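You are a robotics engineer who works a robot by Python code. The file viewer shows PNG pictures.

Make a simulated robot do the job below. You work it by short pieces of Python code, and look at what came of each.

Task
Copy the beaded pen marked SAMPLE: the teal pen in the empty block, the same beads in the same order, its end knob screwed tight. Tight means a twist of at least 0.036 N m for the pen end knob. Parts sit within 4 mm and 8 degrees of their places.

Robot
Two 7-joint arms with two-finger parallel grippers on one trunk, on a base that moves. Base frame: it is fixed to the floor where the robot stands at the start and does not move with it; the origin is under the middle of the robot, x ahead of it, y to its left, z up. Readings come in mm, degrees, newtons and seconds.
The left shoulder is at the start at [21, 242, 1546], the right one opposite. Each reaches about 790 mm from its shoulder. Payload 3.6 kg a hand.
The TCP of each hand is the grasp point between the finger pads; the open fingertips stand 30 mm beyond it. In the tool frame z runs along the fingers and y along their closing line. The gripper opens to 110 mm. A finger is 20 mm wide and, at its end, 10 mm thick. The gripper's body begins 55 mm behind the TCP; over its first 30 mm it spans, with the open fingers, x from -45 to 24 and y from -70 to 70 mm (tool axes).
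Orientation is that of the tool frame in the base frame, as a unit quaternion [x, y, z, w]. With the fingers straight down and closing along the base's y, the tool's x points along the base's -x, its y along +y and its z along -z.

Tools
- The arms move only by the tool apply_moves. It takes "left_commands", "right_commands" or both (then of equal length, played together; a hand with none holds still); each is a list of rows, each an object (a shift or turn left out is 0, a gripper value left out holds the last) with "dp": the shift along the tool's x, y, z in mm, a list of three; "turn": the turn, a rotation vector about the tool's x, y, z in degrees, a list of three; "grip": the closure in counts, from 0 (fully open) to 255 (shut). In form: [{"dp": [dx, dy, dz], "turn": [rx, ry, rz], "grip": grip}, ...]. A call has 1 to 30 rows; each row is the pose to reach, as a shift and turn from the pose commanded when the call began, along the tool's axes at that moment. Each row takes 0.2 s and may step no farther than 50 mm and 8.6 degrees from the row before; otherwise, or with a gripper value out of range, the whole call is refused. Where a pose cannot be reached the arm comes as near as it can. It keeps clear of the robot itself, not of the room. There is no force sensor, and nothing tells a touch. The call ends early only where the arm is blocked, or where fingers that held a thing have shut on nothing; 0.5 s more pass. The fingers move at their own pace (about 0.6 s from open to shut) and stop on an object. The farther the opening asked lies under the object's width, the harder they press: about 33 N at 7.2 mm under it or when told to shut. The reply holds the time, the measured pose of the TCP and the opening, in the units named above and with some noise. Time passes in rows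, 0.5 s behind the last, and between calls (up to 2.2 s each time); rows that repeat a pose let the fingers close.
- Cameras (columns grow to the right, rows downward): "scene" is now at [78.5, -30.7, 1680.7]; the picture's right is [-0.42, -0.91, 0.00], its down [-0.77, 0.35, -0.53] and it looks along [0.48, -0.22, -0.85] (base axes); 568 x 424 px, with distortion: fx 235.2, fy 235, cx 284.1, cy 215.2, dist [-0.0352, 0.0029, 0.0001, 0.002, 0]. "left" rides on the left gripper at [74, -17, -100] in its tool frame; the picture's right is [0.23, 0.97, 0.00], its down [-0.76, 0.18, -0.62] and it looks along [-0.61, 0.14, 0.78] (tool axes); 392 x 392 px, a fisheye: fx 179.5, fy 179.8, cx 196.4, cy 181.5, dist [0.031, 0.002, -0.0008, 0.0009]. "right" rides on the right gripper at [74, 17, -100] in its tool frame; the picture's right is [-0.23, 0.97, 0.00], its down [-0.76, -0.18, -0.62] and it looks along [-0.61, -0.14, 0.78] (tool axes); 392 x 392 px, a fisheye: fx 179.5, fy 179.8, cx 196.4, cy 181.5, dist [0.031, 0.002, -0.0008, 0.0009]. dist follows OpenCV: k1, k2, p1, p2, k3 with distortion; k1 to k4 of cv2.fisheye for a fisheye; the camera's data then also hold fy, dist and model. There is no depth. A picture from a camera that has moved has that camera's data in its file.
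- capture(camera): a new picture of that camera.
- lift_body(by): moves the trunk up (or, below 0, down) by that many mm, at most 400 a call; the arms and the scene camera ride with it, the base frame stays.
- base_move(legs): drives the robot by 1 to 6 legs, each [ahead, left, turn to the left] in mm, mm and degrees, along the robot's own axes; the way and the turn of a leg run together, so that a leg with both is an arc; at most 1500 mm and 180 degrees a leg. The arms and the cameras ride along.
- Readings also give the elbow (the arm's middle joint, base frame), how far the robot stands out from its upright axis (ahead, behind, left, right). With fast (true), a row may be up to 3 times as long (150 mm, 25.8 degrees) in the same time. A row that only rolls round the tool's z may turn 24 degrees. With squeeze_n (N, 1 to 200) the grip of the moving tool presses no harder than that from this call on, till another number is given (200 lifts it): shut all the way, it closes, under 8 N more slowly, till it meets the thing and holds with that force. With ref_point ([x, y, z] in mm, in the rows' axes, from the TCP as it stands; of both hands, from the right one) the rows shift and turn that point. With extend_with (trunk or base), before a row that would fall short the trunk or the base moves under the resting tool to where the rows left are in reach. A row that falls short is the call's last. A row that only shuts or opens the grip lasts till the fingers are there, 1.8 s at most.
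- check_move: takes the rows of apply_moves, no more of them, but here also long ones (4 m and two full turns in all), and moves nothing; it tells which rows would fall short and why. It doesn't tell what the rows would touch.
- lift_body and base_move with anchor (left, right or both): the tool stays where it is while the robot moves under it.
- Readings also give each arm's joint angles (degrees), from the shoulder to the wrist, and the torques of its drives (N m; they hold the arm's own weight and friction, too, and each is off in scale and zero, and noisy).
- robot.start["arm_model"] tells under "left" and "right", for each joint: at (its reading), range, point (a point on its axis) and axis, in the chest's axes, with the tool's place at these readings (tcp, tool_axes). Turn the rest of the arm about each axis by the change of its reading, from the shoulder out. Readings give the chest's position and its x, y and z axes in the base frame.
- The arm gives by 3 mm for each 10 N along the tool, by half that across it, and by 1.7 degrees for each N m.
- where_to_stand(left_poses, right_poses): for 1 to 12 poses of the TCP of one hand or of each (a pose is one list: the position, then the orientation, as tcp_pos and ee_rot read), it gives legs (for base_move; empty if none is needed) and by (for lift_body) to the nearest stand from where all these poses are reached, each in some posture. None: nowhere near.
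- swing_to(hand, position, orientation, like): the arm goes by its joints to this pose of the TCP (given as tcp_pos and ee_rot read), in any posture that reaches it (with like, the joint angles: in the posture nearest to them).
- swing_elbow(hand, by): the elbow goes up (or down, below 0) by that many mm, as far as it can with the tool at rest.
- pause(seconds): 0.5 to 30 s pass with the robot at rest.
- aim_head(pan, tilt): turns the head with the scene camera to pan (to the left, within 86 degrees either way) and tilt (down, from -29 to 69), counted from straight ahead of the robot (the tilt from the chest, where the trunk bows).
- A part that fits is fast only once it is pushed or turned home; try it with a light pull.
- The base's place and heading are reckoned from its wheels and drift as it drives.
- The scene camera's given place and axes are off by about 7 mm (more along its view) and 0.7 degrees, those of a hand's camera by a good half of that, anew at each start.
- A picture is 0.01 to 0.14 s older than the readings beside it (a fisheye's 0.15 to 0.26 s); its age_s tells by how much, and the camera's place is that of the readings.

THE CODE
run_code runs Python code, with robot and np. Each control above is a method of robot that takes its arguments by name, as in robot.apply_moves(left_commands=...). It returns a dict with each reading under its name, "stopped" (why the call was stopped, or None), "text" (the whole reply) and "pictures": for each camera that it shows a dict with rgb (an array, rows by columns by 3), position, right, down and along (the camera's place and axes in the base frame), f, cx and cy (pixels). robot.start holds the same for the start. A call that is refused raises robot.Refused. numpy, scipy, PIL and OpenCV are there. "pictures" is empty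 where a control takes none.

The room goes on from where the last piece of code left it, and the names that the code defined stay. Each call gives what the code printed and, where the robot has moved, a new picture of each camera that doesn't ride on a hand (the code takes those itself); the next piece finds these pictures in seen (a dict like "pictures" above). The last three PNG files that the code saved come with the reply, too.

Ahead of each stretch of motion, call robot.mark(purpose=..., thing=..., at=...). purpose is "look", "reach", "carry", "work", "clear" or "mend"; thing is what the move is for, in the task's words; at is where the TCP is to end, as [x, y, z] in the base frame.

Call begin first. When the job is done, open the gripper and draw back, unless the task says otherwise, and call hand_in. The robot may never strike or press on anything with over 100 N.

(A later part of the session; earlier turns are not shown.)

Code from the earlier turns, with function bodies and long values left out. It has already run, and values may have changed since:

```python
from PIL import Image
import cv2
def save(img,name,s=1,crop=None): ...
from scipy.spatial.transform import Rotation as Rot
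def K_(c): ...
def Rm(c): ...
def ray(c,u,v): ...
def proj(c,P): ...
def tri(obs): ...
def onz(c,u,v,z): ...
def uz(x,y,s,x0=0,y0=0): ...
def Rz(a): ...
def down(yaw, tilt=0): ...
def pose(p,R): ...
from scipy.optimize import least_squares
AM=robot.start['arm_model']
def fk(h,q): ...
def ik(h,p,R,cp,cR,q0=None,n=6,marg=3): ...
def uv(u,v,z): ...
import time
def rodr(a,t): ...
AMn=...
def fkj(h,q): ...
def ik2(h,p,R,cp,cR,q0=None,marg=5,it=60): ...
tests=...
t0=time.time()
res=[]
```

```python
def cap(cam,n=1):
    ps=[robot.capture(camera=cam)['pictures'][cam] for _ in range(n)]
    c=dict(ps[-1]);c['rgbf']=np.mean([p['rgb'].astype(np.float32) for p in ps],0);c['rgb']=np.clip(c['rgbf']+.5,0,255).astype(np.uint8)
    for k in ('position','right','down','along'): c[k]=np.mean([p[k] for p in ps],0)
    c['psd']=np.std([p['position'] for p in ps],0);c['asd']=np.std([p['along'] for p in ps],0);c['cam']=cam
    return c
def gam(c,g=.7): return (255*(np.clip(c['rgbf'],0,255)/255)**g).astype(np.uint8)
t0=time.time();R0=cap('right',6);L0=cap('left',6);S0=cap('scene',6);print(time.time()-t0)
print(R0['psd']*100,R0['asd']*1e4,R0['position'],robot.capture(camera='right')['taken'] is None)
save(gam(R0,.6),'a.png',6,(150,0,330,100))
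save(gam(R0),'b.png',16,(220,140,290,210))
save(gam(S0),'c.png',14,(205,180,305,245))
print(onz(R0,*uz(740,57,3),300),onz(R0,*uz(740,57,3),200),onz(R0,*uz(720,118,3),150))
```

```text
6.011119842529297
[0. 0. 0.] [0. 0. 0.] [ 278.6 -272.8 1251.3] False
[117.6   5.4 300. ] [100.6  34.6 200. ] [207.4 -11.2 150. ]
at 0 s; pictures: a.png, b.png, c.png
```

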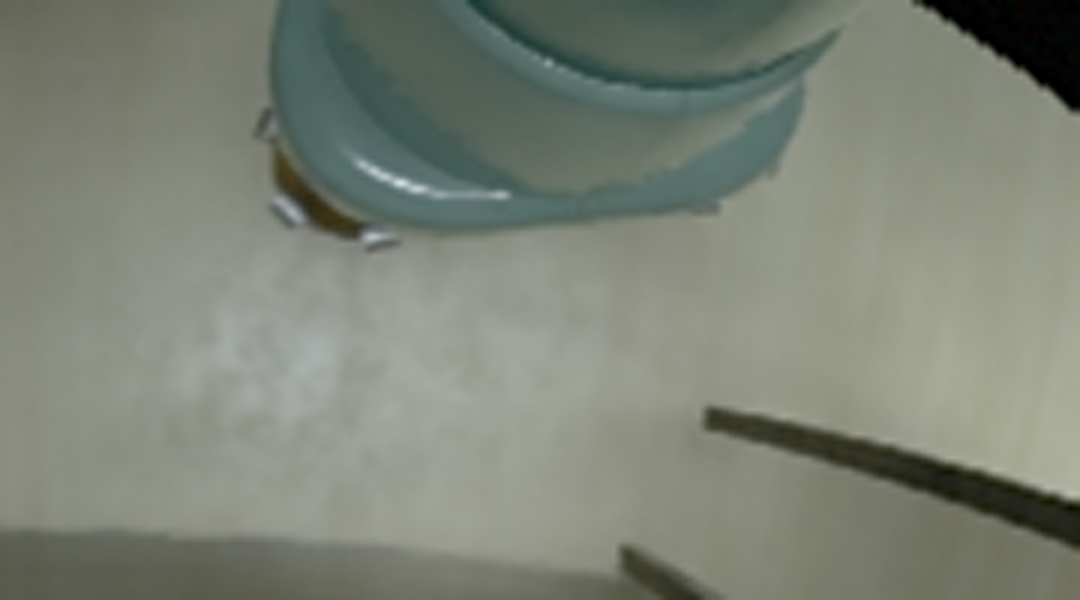

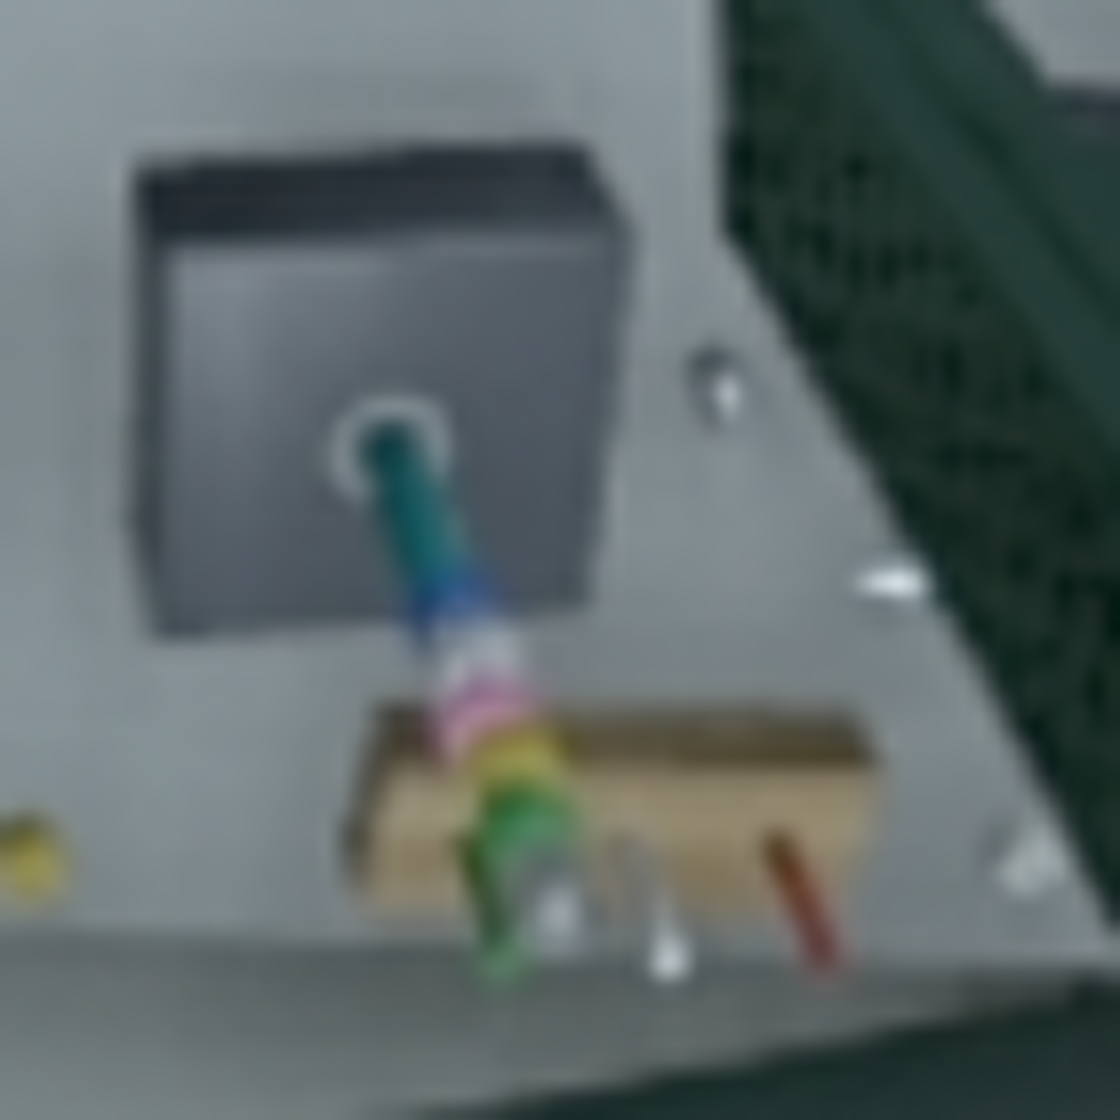

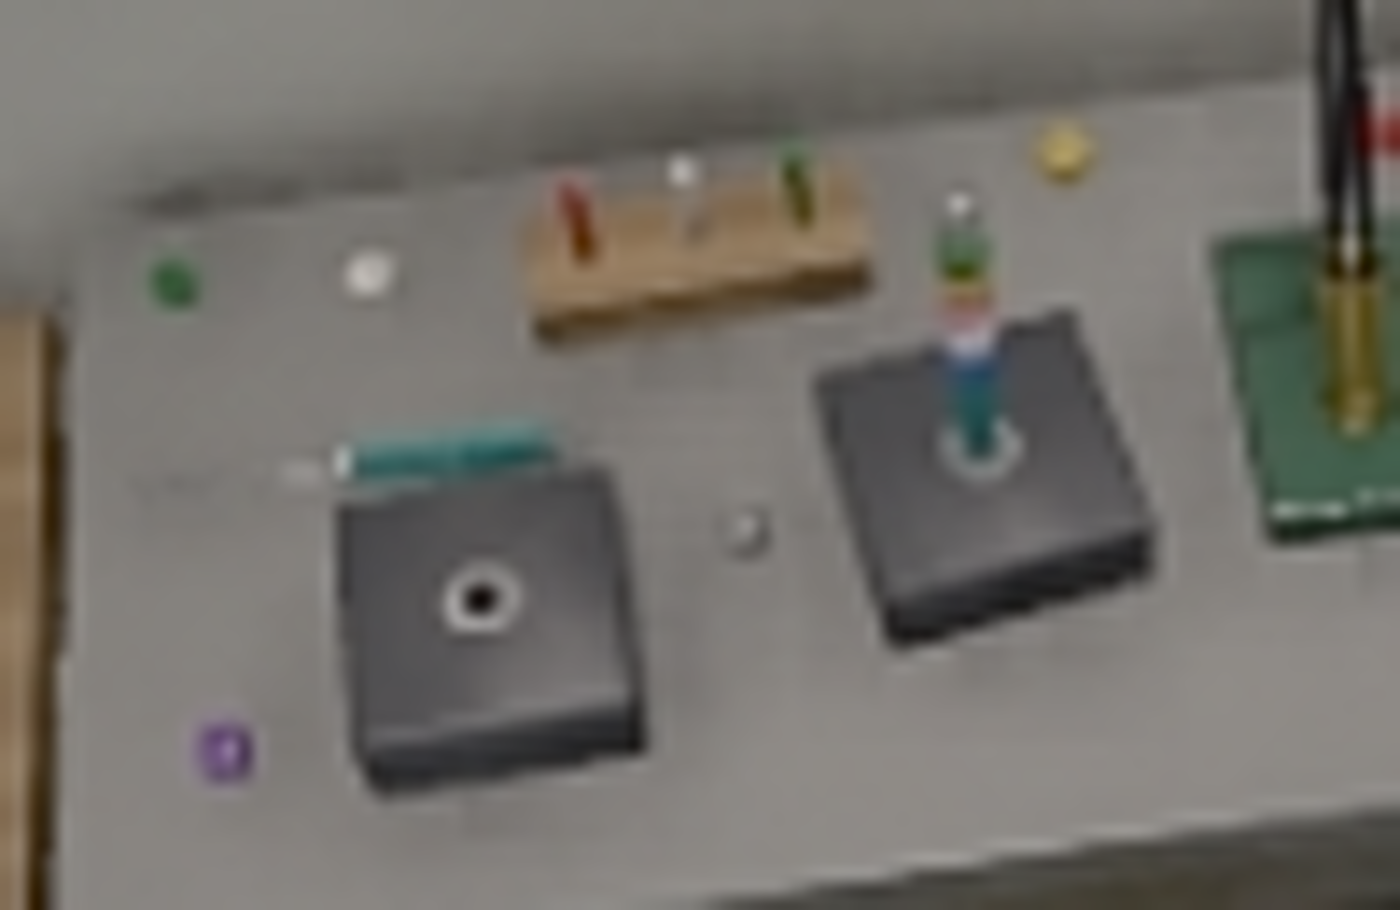

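```python
ST=dict(robot.start)
def upd(r):
    global ST
    ST={**ST,**{k:v for k,v in r.items() if k!='pictures'}}
    if r.get('stopped'):print('STOPPED',r['stopped'])
    return r
def cur(h): return np.array(ST[h+'_tcp_pos'],float),Rot.from_quat(ST[h+'_ee_rot'])
for c,h in ((R0,'right'),(L0,'left')): c['tcp']=cur(h)
robot.mark(purpose='reach',thing='teal pen',at=[680,-60,850])
r=upd(robot.lift_body(by=-120));print(r['text'])
def snap(cam,n=4):
    c=cap(cam,n)
    if cam!='scene':c['tcp']=cur(cam);c['w']=ST[cam+'_grip_width']
    return c
S1=snap('scene');R1=snap('right');L1=snap('left')
save(gam(R1),'a.png',3);save(gam(L1),'b.png',3)
```

```text
t: 2.0
left_tcp_pos: [432.7, 445.8, 1038.8]
left_ee_rot: [0.0, 1.0, -0.001, 0.0]
left_grip_width: 110.0
left_joint angles: [44.8, -8.8, 59.5, 80.8, 97.1, 121.4, 82.8]
left_joint torques: [13.36, 3.01, -6.09, 5.55, 0.11, 0.1, 0.04]
left_elbow: [254.0, 216.8, 1209.0]
right_tcp_pos: [353.3, -290.5, 1031.1]
right_ee_rot: [0.0, 1.0, 0.0, -0.001]
right_grip_width: 110.2
right_joint angles: [8.0, -5.9, 13.8, 110.9, 59.7, -157.1, 51.2]
right_joint torques: [6.8, 0.83, -1.26, 6.31, -0.11, 0.12, -0.13]
right_elbow: [94.2, -215.8, 1120.0]
trunk travel left (down, up): [-539.0, 224.0]
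robot x, y, heading: [2.7, 2.2, -0.0]
stands out: [486.0, 270.0, 516.0, 361.0]
chest position: [6.0, 1.6, 1425.6]
chest axes: [[0.9999, 0.0, -0.0173], [0.0, 1.0, -0.0001], [0.0173, 0.0001, 0.9999]]
head pan, tilt: [-24.8, 57.7]
at 2 s; pictures: scene, a.png, b.png
```

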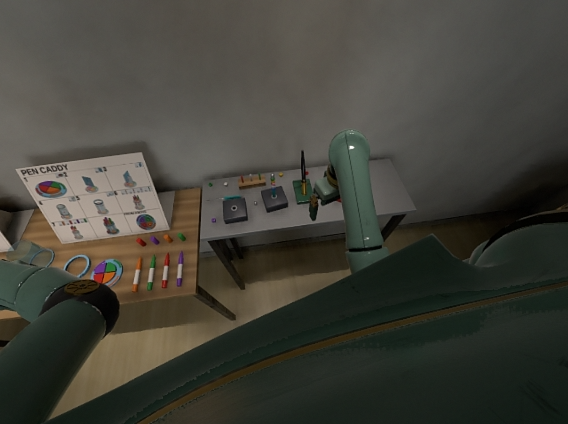

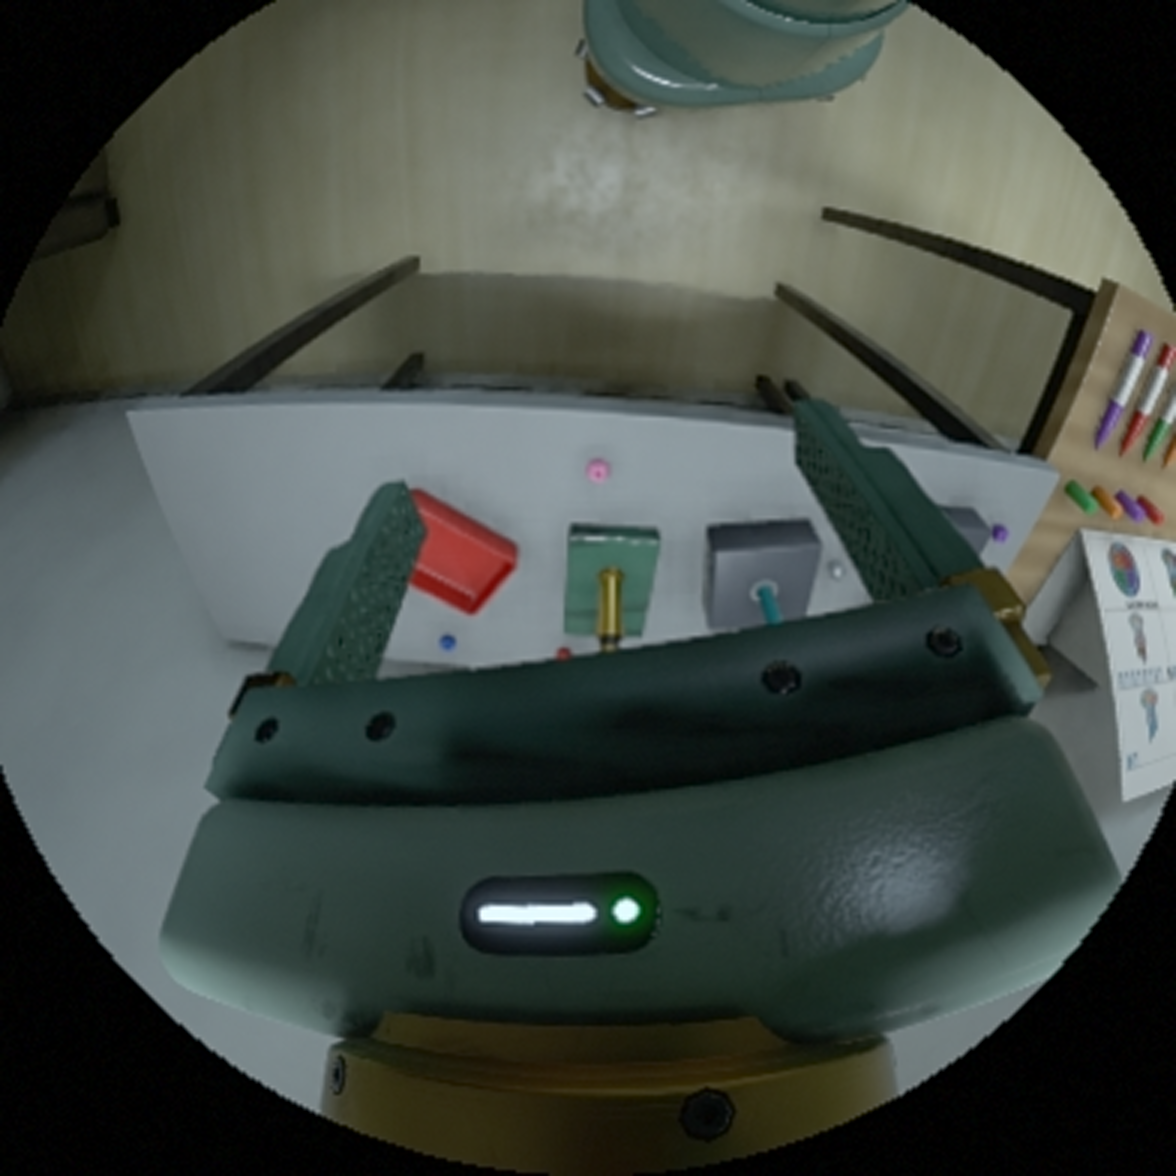

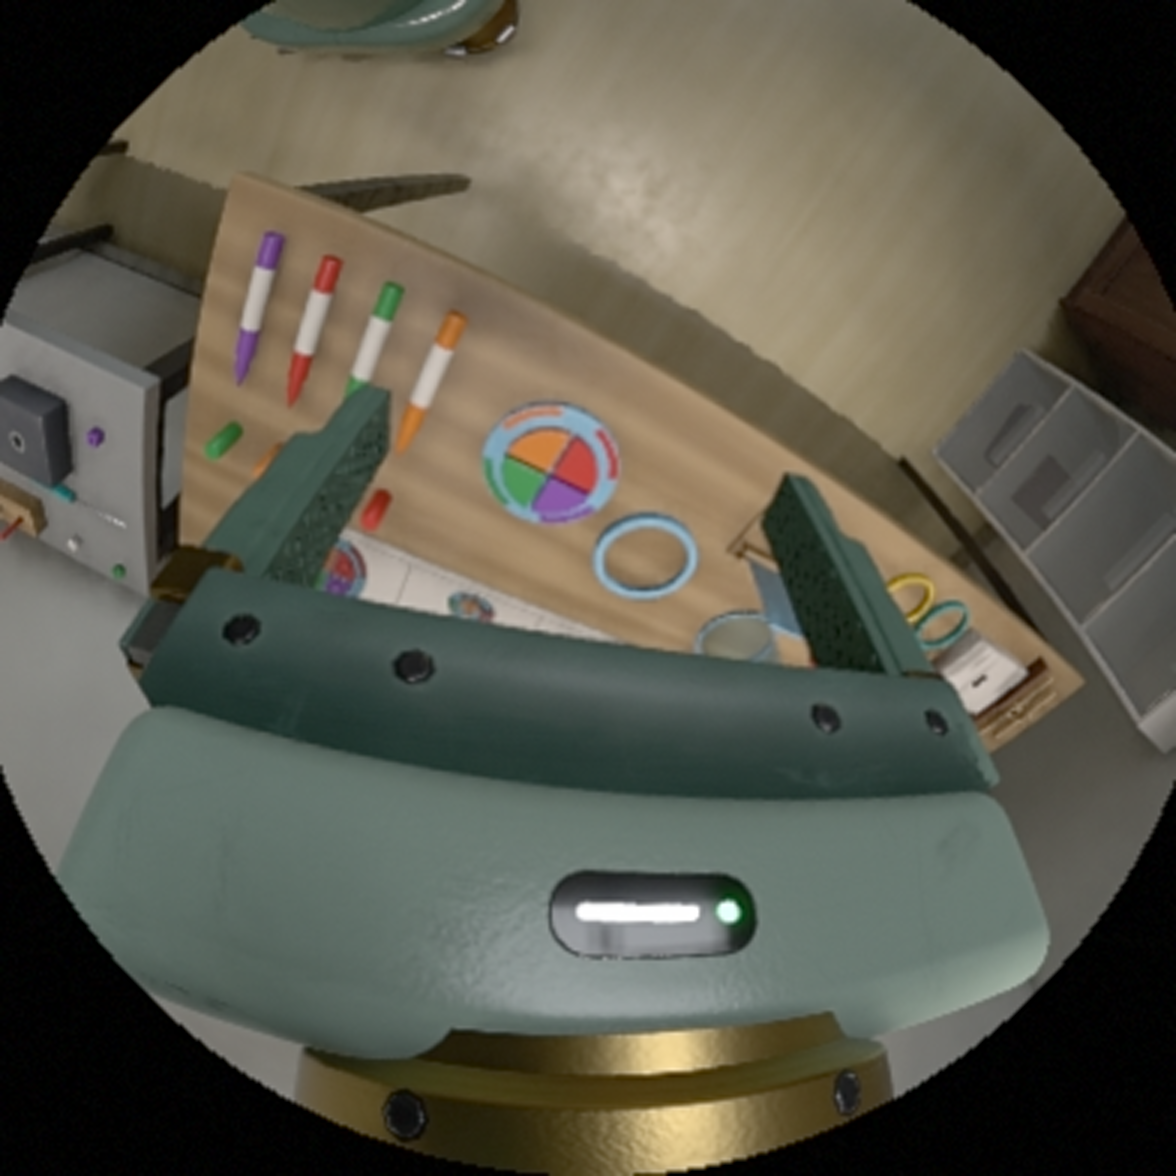

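```python
for k,a,b in [('pink',(597,401),(597,470)),('blue',(470,559),(448,642)),('purple',(939,465),(1000,533)),('knob',(795,492),(837,570)),('FL',(990,411),(1058,474)),('FR',(205,360),(128,412)),('wood',(1028,252),(1107,281))]:
    print(k,tri([(R0,*uz(*a,3)),(R1,*uz(*b,3))]))
print('purple L',tri([(L0,*uz(113,254,2)),(L1,*uz(96,437,3))]),tri([(L0,*uz(113,254,2)),(L1,*uz(96,437,3)),(R0,*uz(939,465,3)),(R1,*uz(1000,533,3))]))
print('wood L',tri([(L0,*uz(207,112,2)),(L1,*uz(236,174,3))]))
save(gam(S1),'a.png',8,(190,135,350,245))
print([onz(S0,*uz(900,517,3),z) for z in (980,1000,1020,1040)],onz(S0,*uz(906,630,3),825))
```

```text
pink (array([ 459.5, -309.3,  821.4]), [0.0, 0.0])
blue (array([ 607.1, -482.5,  813.4]), [0.3, 0.3])
purple (array([590.1,  26.2, 821.3]), [0.3, 0.3])
knob (array([ 590. , -138.6,  824.1]), [0.7, 0.7])
FL (array([538.6,  84.8, 817.1]), [1.8, 1.8])
FR (array([ 312.1, -673. ,  801.4]), [0.4, 0.4])
wood (array([387.7, 169. , 754.8]), [0.1, 0.1])
purple L (array([591.2,  34.6, 809.8]), [0.7, 0.7]) (array([594.4,  33.3, 811. ]), [3.9, 2.9, 3.0, 4.0])
wood L (array([378.8, 182.3, 771.6]), [0.1, 0.1])
[array([ 639.3, -358.1,  980. ]), array([ 623.3, -348.8, 1000. ]), array([ 607.3, -339.4, 1020. ]), array([ 591.3, -330.1, 1040. ])] [ 562.7 -338.9  825. ]
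at 2 s; pictures: a.png
```

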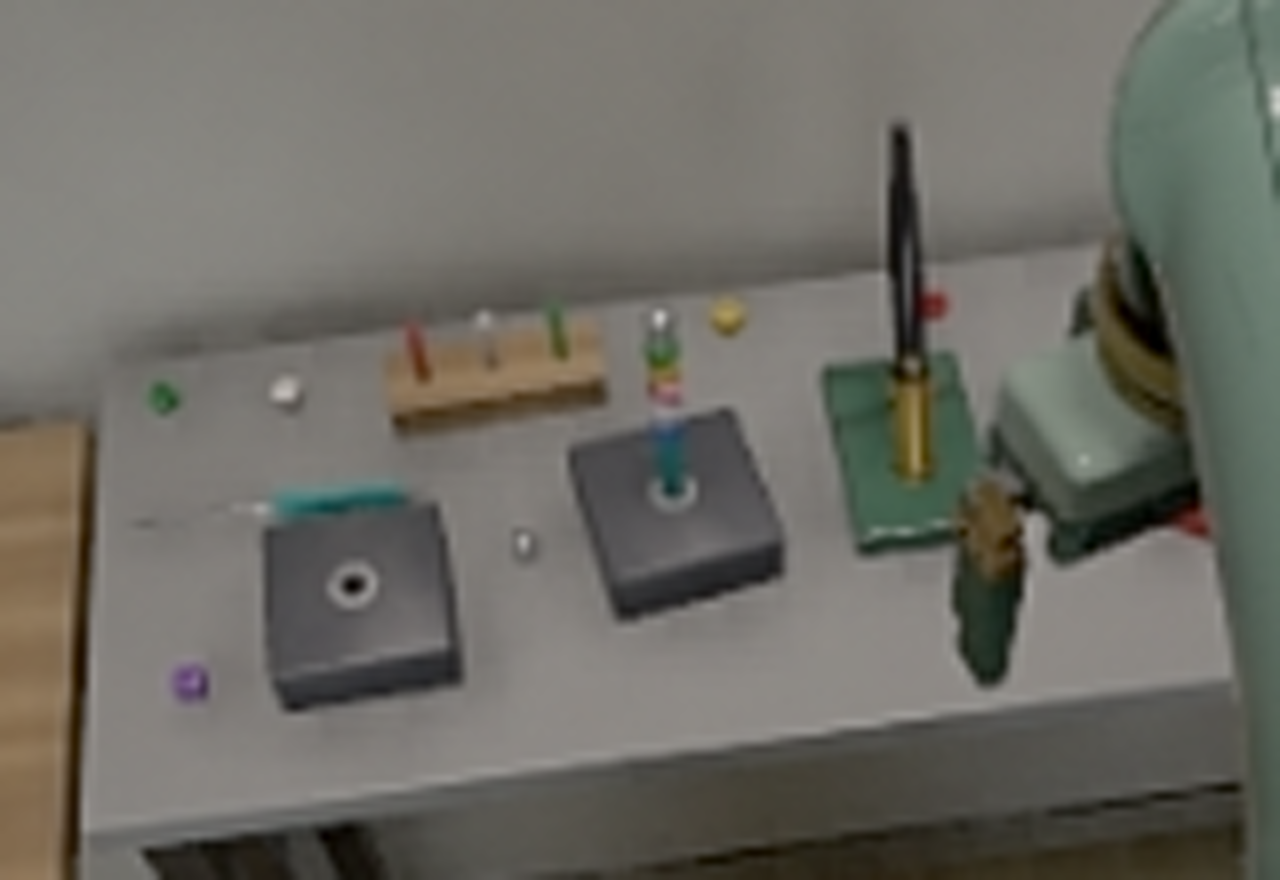

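```python
U=uv(1,0,0);V=uv(0,1,0);Z=np.array([0,0,1.])
def frame(x,z):
    z=z/np.linalg.norm(z);x=x-z*(x@z);x/=np.linalg.norm(x);return Rot.from_matrix(np.stack([x,np.cross(z,x),z],1))
th=np.radians(40)
Rg=frame(-V*np.cos(th)+Z*np.sin(th),-V*np.sin(th)-Z*np.cos(th))
Rup=Rot.from_rotvec(np.cross(-V,-Z)*np.pi/2)
gp=uv(672,135,813)
for z in (1290,1260):
    cp=np.array([200,-140,z]);cR=(Rz(-8)*Rot.from_euler('y',2,degrees=True)).as_matrix()
    for q0 in ([32,3,36,79,113,135,91],[32,3,36,79,113,135,-91],[30,20,-30,90,90,-140,70],[30,20,-30,90,90,-140,-100]):
        e,q=ik2('left',gp-Rg.apply([-5,0,22]),Rg,cp,cR,q0,it=200);print(z,'grasp',round(e,1),q,fkj('left',q)[3][3]@cR.T+cp)
        if e<1:
          for yw in (-180,-135,-90):
            Ri=Rz(yw)*Rup*Rg
            for d in (-150,150):
                q1=q.copy();q1[6]+=d
                e2,q2=ik2('left',uv(596,99,880)-Ri.apply([-5,0,22]),Ri,cp,cR,q1,it=200)
                if e2<1:print('     ins',yw,round(e2,1),q2,fkj('left',q2)[3][3]@cR.T+cp)
print(tri([(S0,*uz(473,527,3)),(R0,*uz(1074,710,3)),(R1,*uz(1124,800,3))]),tri([(R0,*uz(1074,710,3)),(R1,*uz(1124,800,3))]),tri([(R0,*uz(1026,475,3)),(R1,*uz(1082,531,3))]))
```

```text
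1290 grasp 31.5 [ 75.6 -18.  130.1  63.1  81.2  96.  167. ] [ 525.6  -17.7 1185.7]
1290 grasp 0.1 [  35.1   -7.5   25.1   53.7  154.7  122.7 -155.6] [ 439.    41.8 1043.5]
     ins -180 0.0 [ 18.6  -9.5  19.9  85.2 148.  155.9  11.2] [ 361.    39.3 1001.1]
     ins -90 0.0 [  -8.8   16.   -31.8  118.7  144.3   66.9 -165.4] [230.6 171.5 986.1]
     ins -90 0.0 [-20.5 -18.   -6.8 118.7 157.3  56.  150.1] [ 153.7    9.8 1005.3]
1290 grasp 0.0 [  33.2   10.1  -12.5   53.6   88.7 -106.1  115.9] [ 441.9  118.9 1040.6]
     ins -180 0.0 [  16.4   14.8   -9.2   85.2  106.2 -117.   -45.6] [ 365.7  156.8 1003.5]
     ins -135 0.0 [ -6.7   8.2  -3.6 111.6  67.7 -80.3 -27.4] [240.9 141.2 979.7]
     ins -90 0.0 [-19.9 -14.2  -9.2 118.7   5.8 -56.8   5.6] [156.8  28.1 999.3]
     ins -90 0.0 [ 23.3  38.8 -72.6 118.7   7.1 -81.5  98.1] [ 379.   254.5 1050. ]
1290 grasp 0.2 [  78.1   20.9 -141.1   53.8  -12.9   51.5 -135.4] [ 547.3  150.1 1196.2]
     ins -180 0.0 [  87.7   34.1 -142.    85.2   -3.    38.9   38.9] [ 538.5  218.3 1246.6]
     ins -135 0.0 [  40.2   54.7  -82.7  111.6 -159.    24.4 -160.5] [ 413.8  314.3 1131.7]
     ins -135 0.0 [ 52.6  54.7 -98.3 111.7  16.9 -21.4  52.7] [ 439.7  310.5 1157. ]
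     ins -90 0.1 [ 20.9  38.2 -69.8 118.8   6.5 -80.8  95.7] [ 370.4  253.1 1044.8]
1260 grasp 35.0 [ 45.5 -18.   56.8  60.5 107.4 146.8 167. ] [ 461.8   -6.7 1050. ]
1260 grasp 0.0 [  33.7   -7.4   21.6   61.4  152.4  131.5 -156.6] [ 433.4   41.4 1009.4]
     ins -180 0.0 [ 18.   -5.3  14.   90.3 153.8 158.6  17.6] [361.6  59.1 968.1]
     ins -90 0.1 [  -5.4   19.4  -34.9  124.   143.1   75.5 -165.7] [250.5 185.9 959.2]
     ins -90 0.1 [-20.  -18.   -8.7 124.  153.4  63.1 149.1] [155.8   8.6 974.9]
1260 grasp 0.0 [  32.4   12.1  -13.9   61.4   93.3 -110.8  123.9] [ 438.9  129.7 1009.6]
     ins -180 0.0 [  17.2   17.   -10.3   90.3  110.1 -119.   -39. ] [370.4 167.  977.7]
     ins -135 0.2 [ -5.7   9.7  -4.1 116.8  68.8 -84.9 -20.4] [247.7 148.3 950.6]
     ins -90 0.2 [-18.6 -10.7 -12.9 124.1   6.2 -65.   13.3] [164.2  44.  963.7]
     ins -90 0.0 [ 23.2  39.3 -69.5 124.   12.  -86.6  96.1] [ 379.8  257.  1022.2]
1260 grasp 0.1 [  83.4   23.7 -141.    61.5  -15.1   49.1 -131.3] [ 551.7  164.5 1193.6]
     ins -180 0.0 [  92.4   36.5 -142.    90.4   -6.5   37.9   44. ] [ 535.9  229.7 1238.5]
     ins -135 0.0 [  45.7   57.3  -85.6  116.7 -159.    27.5 -158.2] [ 421.   322.1 1121.5]
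     ins -135 0.0 [  62.6   56.3 -106.2  116.8   15.9  -23.7   60. ] [ 452.4  315.  1156. ]
     ins -90 0.2 [ 32.7  41.3 -80.2 124.1  14.2 -88.9 105.1] [ 410.9  260.5 1044.2]
(array([ 799.3,  153.8, 1031.8]), [5.8, 2.9, 2.9]) (array([ 794. ,  152.4, 1031.3]), [0.3, 0.3]) (array([660.5, 200.6, 776.7]), [0.3, 0.3])
at 2 s; pictures: none, as the robot has not moved
```

```python
Pf=uv(625,135,950)
Pn=np.array([2.7,2.2,140])+Rz(8).apply(Pf-np.array([190,-140,0]));Rn=Rz(8)*Rg
def chest(): return np.array(ST['chest position'],float),np.array(ST['chest axes'],float).T
e,q=ik2('left',Pn,Rn,*chest(),[33,15,-20,70,95,-110,116],it=200);print(Pn,e,q)
robot.mark(purpose='reach',thing='teal pen',at=[float(x) for x in Pf])
r=upd(robot.swing_to(hand='left',position=[float(x) for x in Pn],orientation=[float(x) for x in Rn.as_quat()],like=[float(x) for x in q]));print(r['text'])
if not r['stopped']:
    r=upd(robot.base_move(legs=[[196,-129,-8]]));print(r['text'])
S2=snap('scene');R2=snap('right');L2=snap('left')
save(gam(R2),'a.png',3);save(gam(L2),'b.png',3)
```

```text
[ 433.   157.8 1090. ] 0.157286170860182 [  27.4   23.9  -20.9   89.6  109.9 -117.3  148.5]
t: 8.4
left_tcp_pos: [434.2, 157.8, 1089.6]
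left_ee_rot: [-0.613, 0.712, -0.224, -0.258]
left_grip_width: 110.0
left_joint angles: [28.1, 25.9, -23.2, 89.9, 110.4, -114.4, 147.5]
left_joint torques: [11.49, 3.68, 3.74, 6.59, 0.7, 0.65, -0.11]
left_elbow: [178.4, 368.9, 1184.9]
right_tcp_pos: [354.0, -291.7, 1030.4]
right_ee_rot: [0.0, 1.0, 0.0, -0.001]
right_grip_width: 110.2
right_joint angles: [8.1, -6.0, 13.9, 110.9, 59.8, -157.2, 51.2]
right_joint torques: [7.17, -0.03, -0.91, 6.62, -0.02, 0.06, -0.09]
right_elbow: [93.7, -215.7, 1120.2]
trunk travel left (down, up): [-539.0, 224.0]
robot x, y, heading: [2.7, 2.2, -0.0]
stands out: [510.0, 270.0, 441.0, 361.0]
chest position: [5.9, -0.2, 1425.4]
chest axes: [[0.9998, 0.0, -0.0177], [0.0, 1.0, 0.0], [0.0177, 0.0, 0.9998]]
head pan, tilt: [-24.8, 57.7]
t: 12.0
left_tcp_pos: [636.2, -44.6, 1089.1]
left_ee_rot: [-0.562, 0.753, -0.205, -0.274]
left_grip_width: 110.0
left_joint angles: [28.0, 25.9, -23.2, 89.9, 110.4, -114.3, 147.4]
left_joint torques: [11.89, 2.87, 3.03, 6.06, 0.62, 0.61, -0.05]
left_elbow: [415.8, 199.5, 1181.7]
right_tcp_pos: [494.8, -476.1, 1029.5]
right_ee_rot: [0.07, 0.998, 0.001, -0.001]
right_grip_width: 110.2
right_joint angles: [7.2, -2.0, 10.7, 110.9, 65.7, -158.5, 57.2]
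right_joint torques: [6.95, 1.19, -0.49, 6.47, 0.01, 0.02, -0.09]
right_elbow: [244.5, -383.9, 1118.7]
trunk travel left (down, up): [-538.0, 225.0]
robot x, y, heading: [185.8, -136.9, -8.3]
stands out: [511.0, 324.0, 440.0, 361.0]
chest position: [192.9, -139.5, 1425.8]
chest axes: [[0.9897, -0.1417, -0.0182], [0.1417, 0.9899, 0.0004], [0.0179, -0.003, 0.9998]]
head pan, tilt: [-24.8, 57.7]
at 12 s; pictures: scene, a.png, b.png
```

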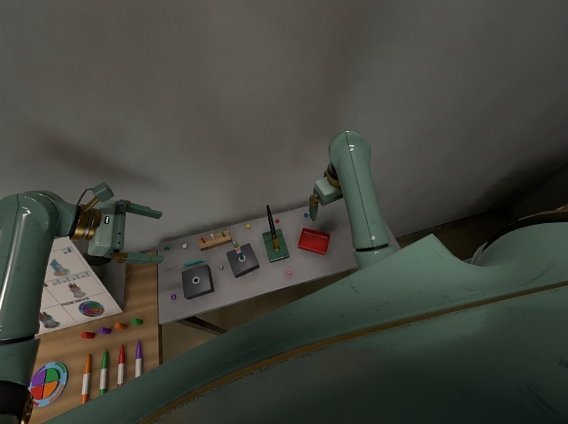

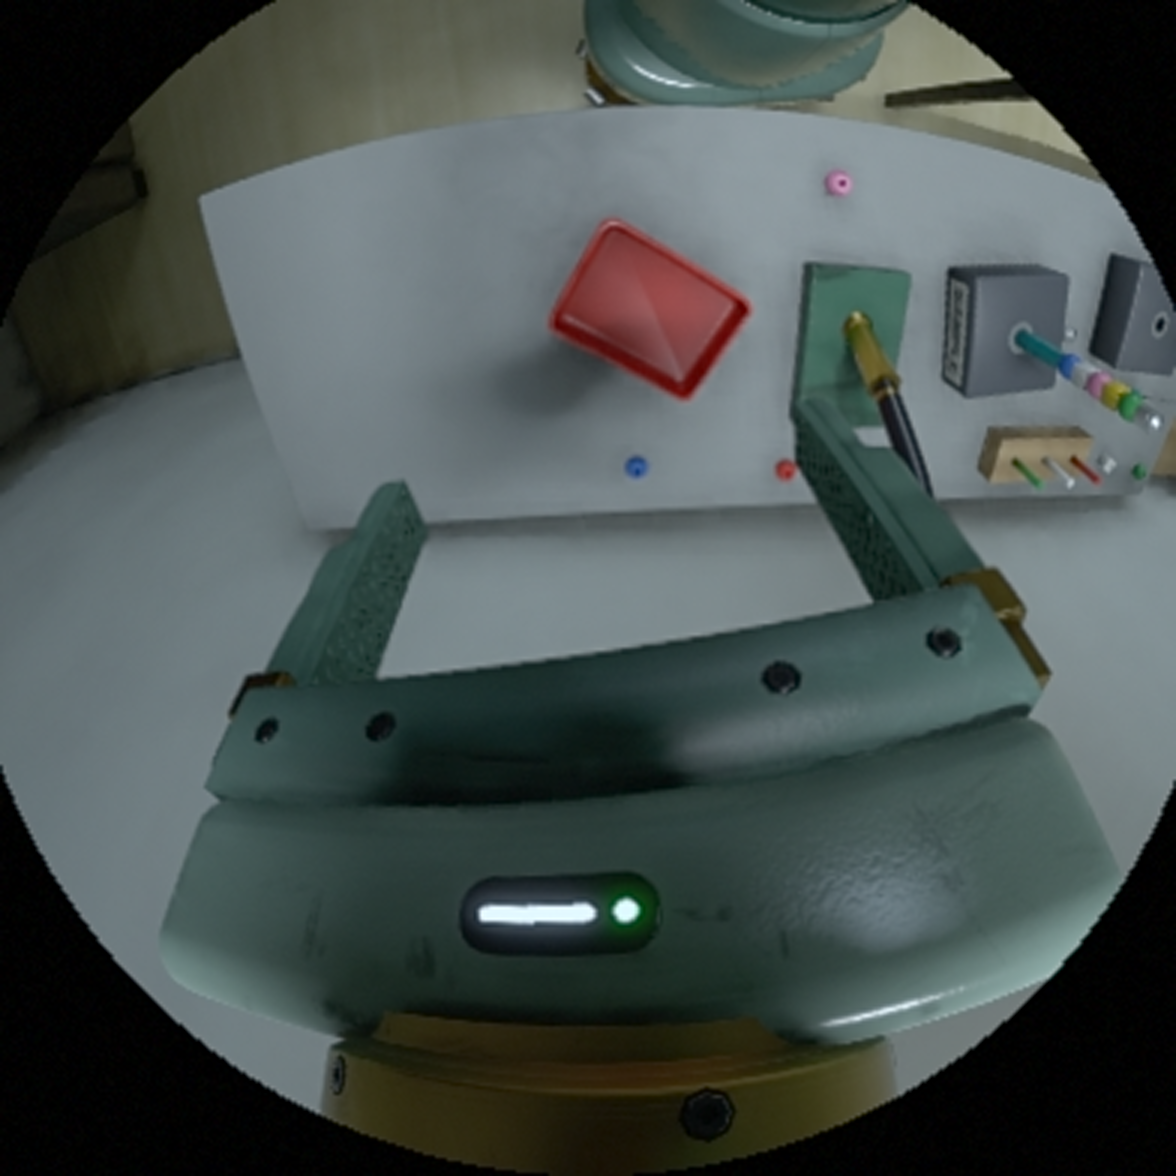

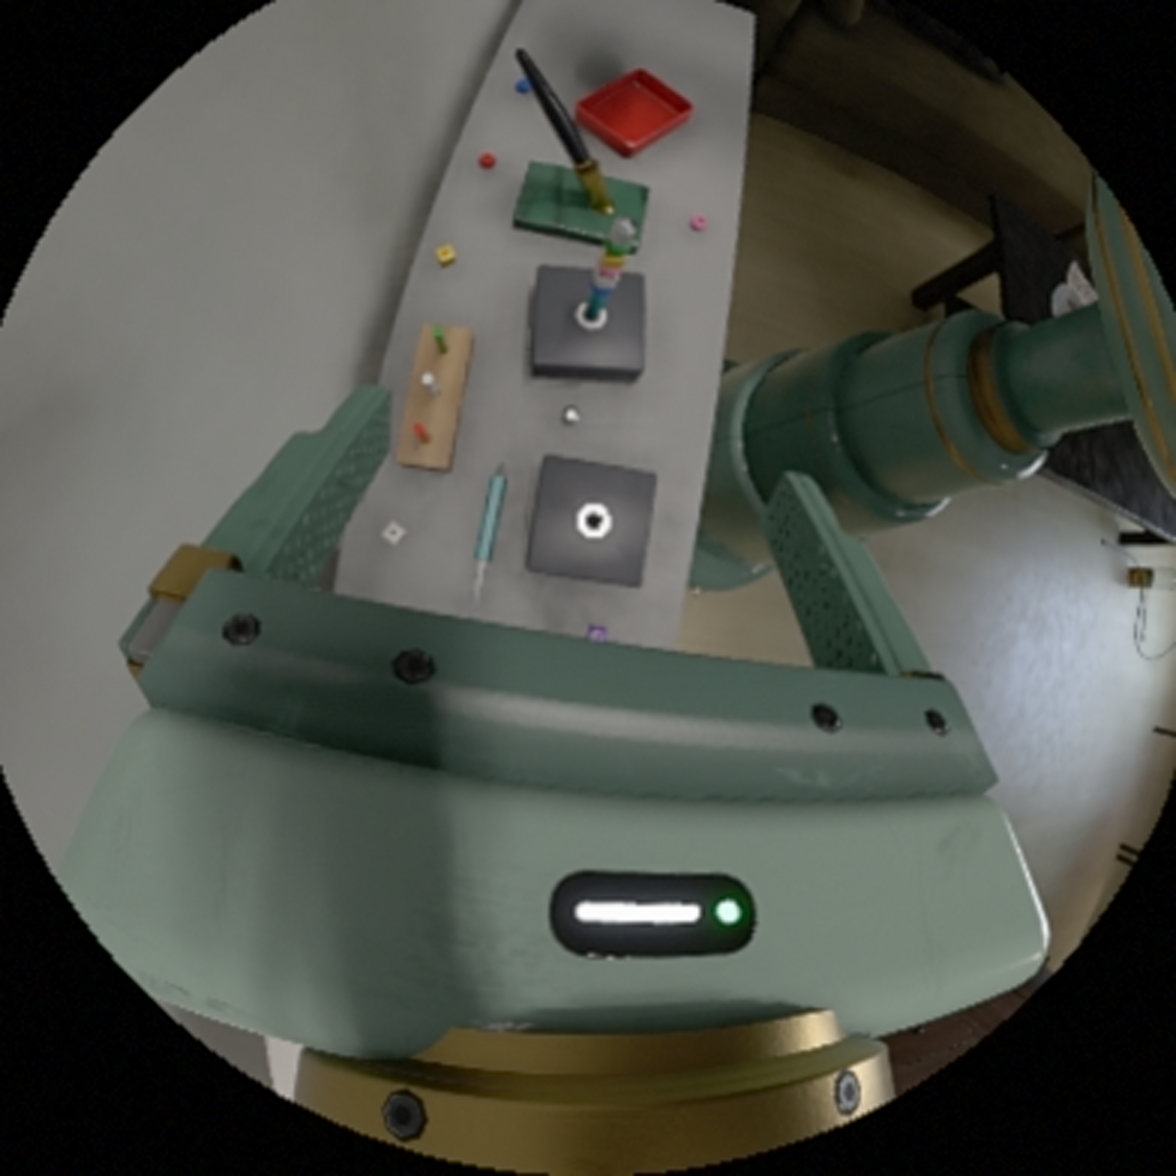

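```python
R2=snap('right',8);L2=snap('left',8)
save(gam(R2),'c.png',14,(305,75,392,170))
robot.mark(purpose='reach',thing='teal pen',at=[float(x) for x in Pf])
r=upd(robot.lift_body(by=-135));print(r['text'])
S3=snap('scene');R3=snap('right',8);L3=snap('left',8)
save(gam(R3),'a.png',3);save(gam(L3),'b.png',3)
```

```text
t: 14.2
left_tcp_pos: [637.7, -43.7, 954.2]
left_ee_rot: [-0.562, 0.753, -0.206, -0.273]
left_grip_width: 110.0
left_joint angles: [45.7, 45.2, -56.1, 95.2, 116.9, -81.7, 138.1]
left_joint torques: [12.2, 3.44, 6.33, 4.0, 0.5, 0.58, -0.14]
left_elbow: [461.3, 271.4, 1123.3]
right_tcp_pos: [494.3, -475.5, 895.6]
right_ee_rot: [0.071, 0.997, 0.001, 0.0]
right_grip_width: 110.2
right_joint angles: [7.4, -3.8, 12.2, 115.1, 67.0, -161.5, 57.7]
right_joint torques: [5.95, 1.03, -0.92, 6.18, -0.11, 0.12, -0.13]
right_elbow: [245.3, -371.7, 975.8]
trunk travel left (down, up): [-403.0, 360.0]
robot x, y, heading: [185.7, -136.7, -8.3]
stands out: [511.0, 324.0, 524.0, 361.0]
chest position: [210.9, -142.2, 1288.9]
chest axes: [[0.9874, -0.1412, -0.0709], [0.1416, 0.9899, 0.0001], [0.0701, -0.0101, 0.9975]]
head pan, tilt: [-24.8, 57.7]
at 14 s; pictures: scene, c.png, a.png, b.png
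```

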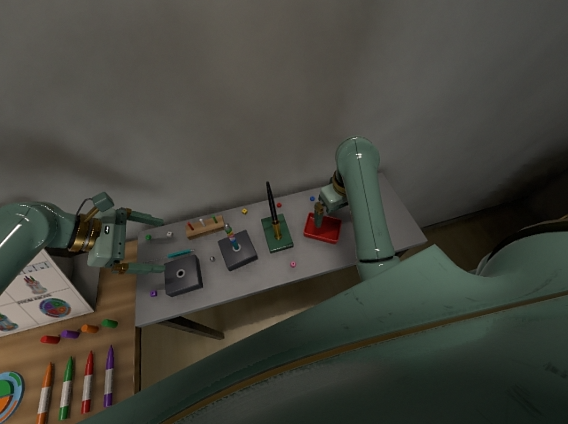

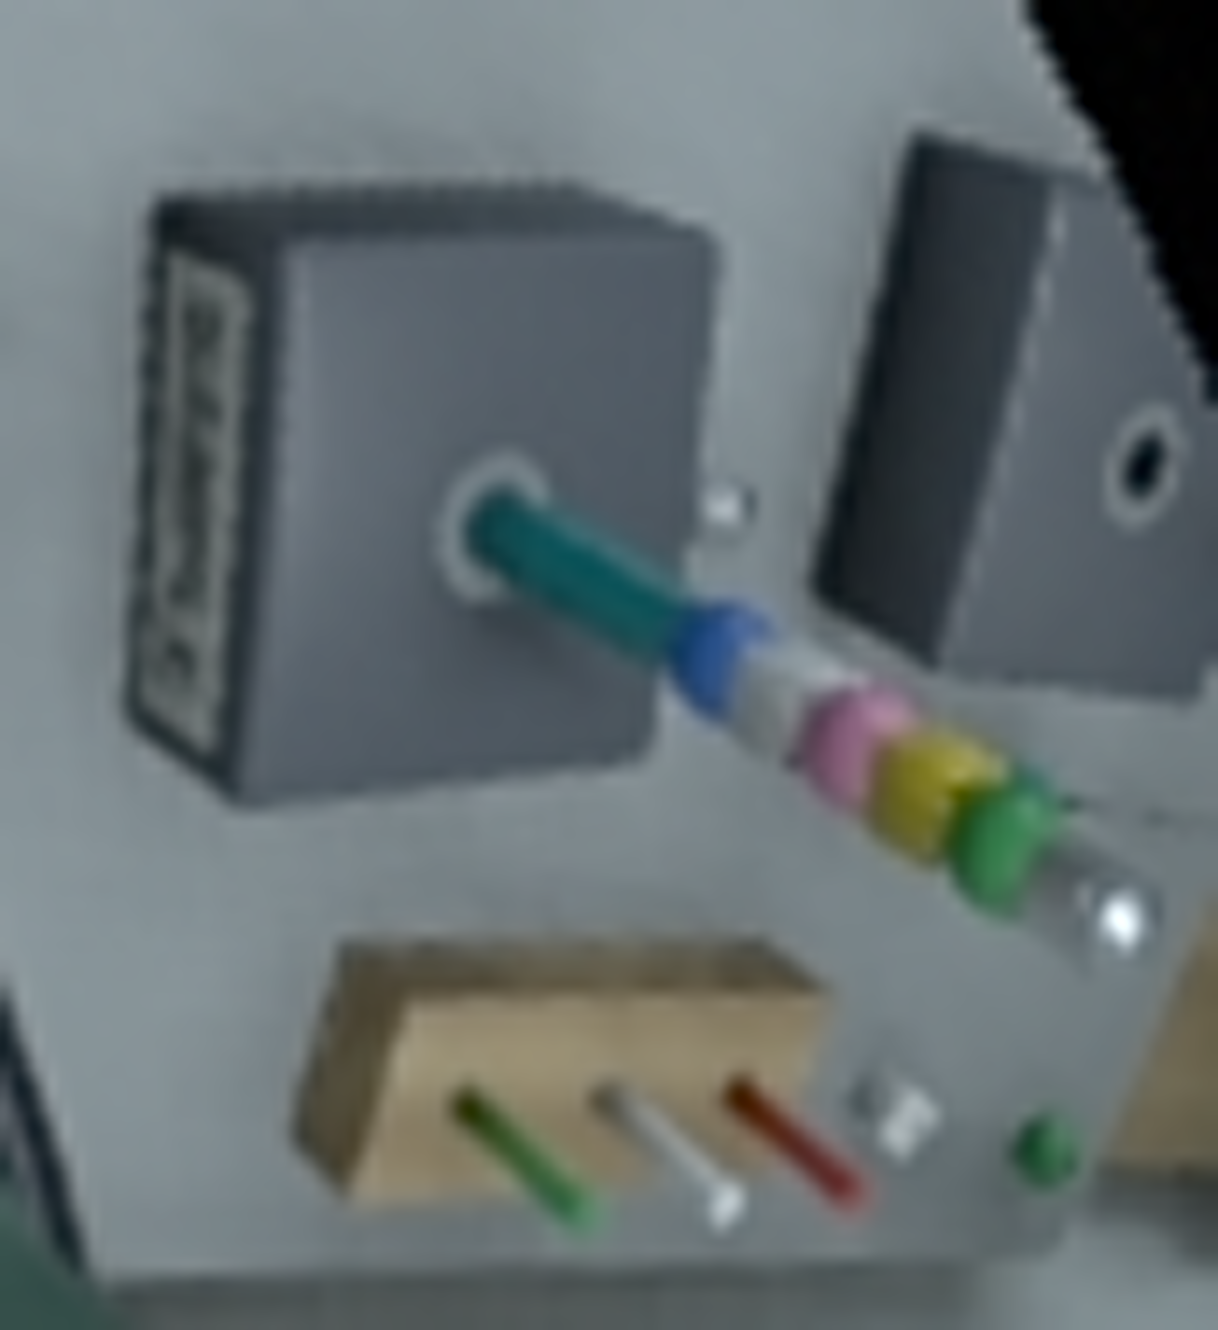

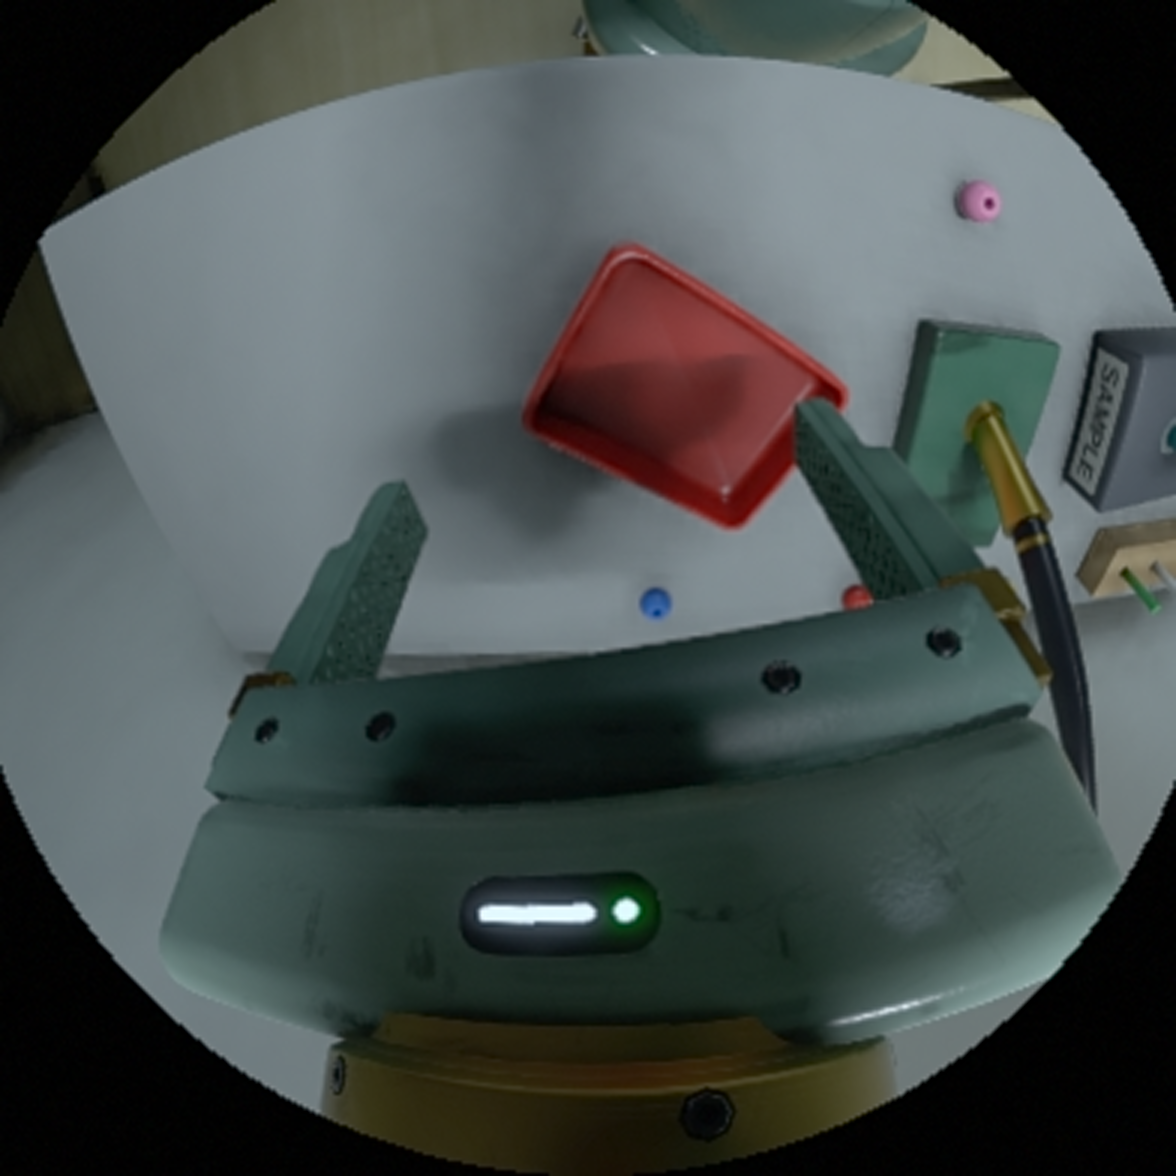

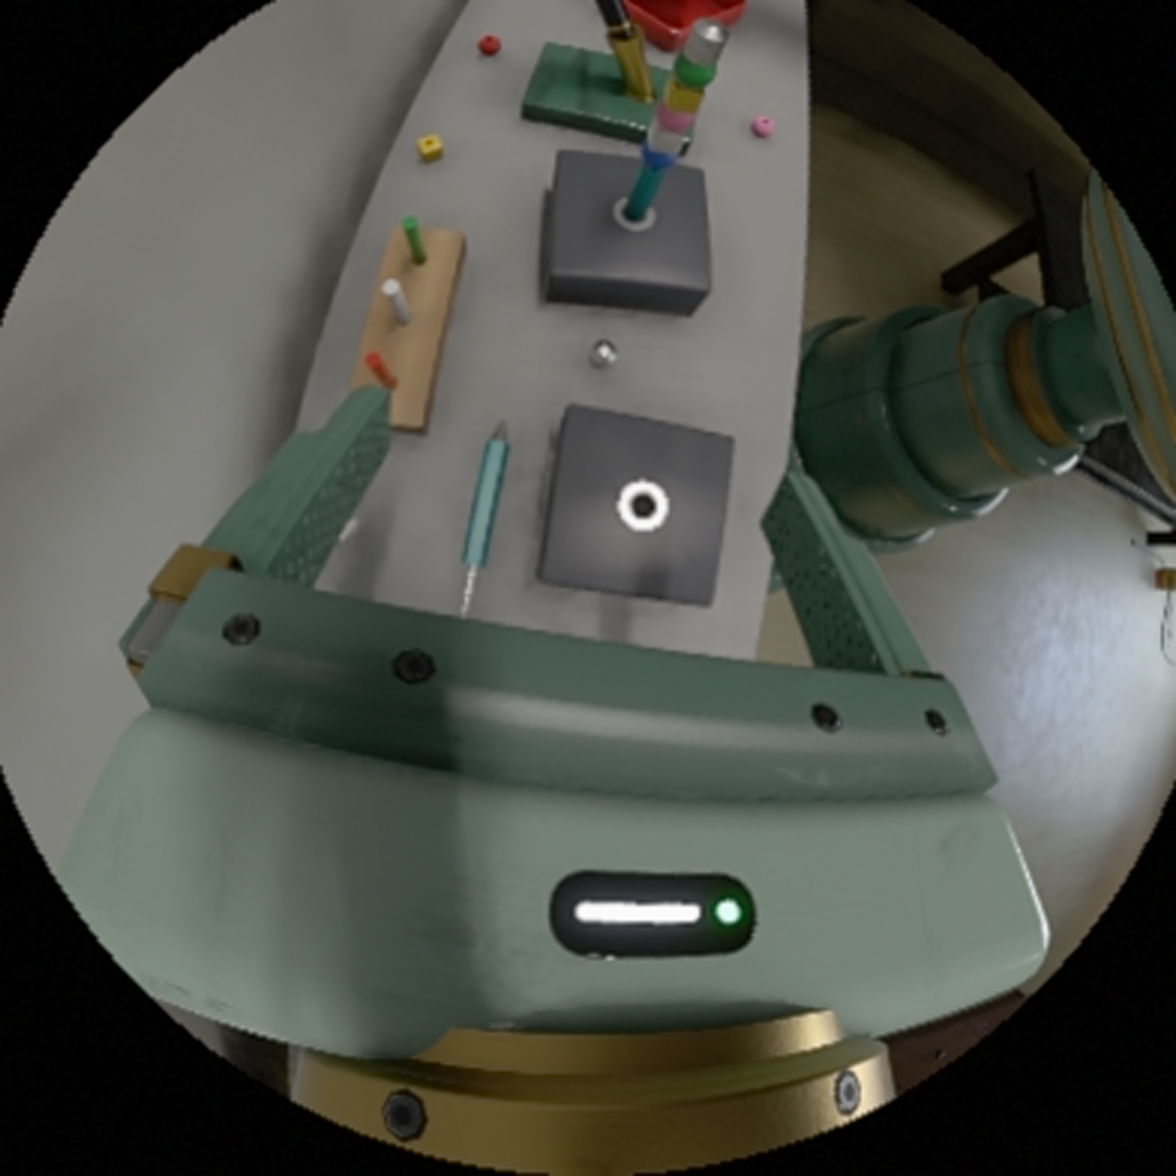

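```python
def view(c,name,crop,s,pts=None,g=.7,lines=None,grid=True,stretch=False):
    x0,y0,x1,y1=crop
    a=(255*(np.clip(c['rgbf'],0,255)/255)**g)[y0:y1,x0:x1].astype(np.float32)
    if stretch:
        lo,hi=np.percentile(a,[.5,99.5]);a=(a-lo)/(hi-lo)*255
    a=np.clip(cv2.resize(a,None,fx=s,fy=s,interpolation=cv2.INTER_CUBIC),0,255).astype(np.uint8)
    f=lambda p:(int(round((p[0]-x0+.5)*s-.5)),int(round((p[1]-y0+.5)*s-.5)))
    if pts is not None:
        for p in np.atleast_2d(pts): cv2.drawMarker(a,f(p),(255,0,255),cv2.MARKER_CROSS,9,1)
    if lines is not None:
        for l in lines: cv2.polylines(a,[np.array([f(p) for p in l],np.int32)],False,(255,255,0),1,cv2.LINE_AA)
    if name: Image.fromarray(a).save(name)
    return a
def toolcam(c):
    p,R=c['tcp'];return R.inv().apply(c['position']-p),R.inv().as_matrix()@Rm(c)
for c in (L0,L1,L2,L3,R0,R1,R2,R3):
    t,M=toolcam(c);print(t.round(2),Rot.from_matrix(M).as_rotvec(degrees=True).round(2).tolist())
def tproj(c,P):
    p,R=c['tcp'];return proj(c,p+R.apply(P))
fl=[[[10,s*55,-30],[10,s*55,0],[10,s*55,30],[-10,s*55,30],[-10,s*55,0],[-10,s*55,-30]] for s in (1,-1)]
view(L3,'a.png',(30,110,340,260),5,lines=[tproj(L3,l) for l in fl]);view(R3,'b.png',(60,110,370,260),5,lines=[tproj(R3,l) for l in fl])
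view(L3,'c.png',(130,0,270,210),7);
```

```text
[  74.1  -18.  -100.8] [-32.44, -25.71, 73.87]
[ 75.9 -18.3 -99.8] [-32.59, -25.66, 73.77]
[  72.7  -18.5 -100.9] [-32.35, -25.83, 73.75]
[  74.7  -15.2 -101. ] [-32.47, -25.86, 73.77]
[  75.8   18.5 -100.5] [-27.46, -34.63, 98.73]
[  73.3   18.1 -101.7] [-27.47, -34.5, 98.79]
[  73.8   18.1 -102.6] [-27.44, -34.76, 98.81]
[  75.1   17.2 -101.3] [-27.53, -34.74, 98.75]
at 14 s; pictures: a.png, b.png, c.png
```

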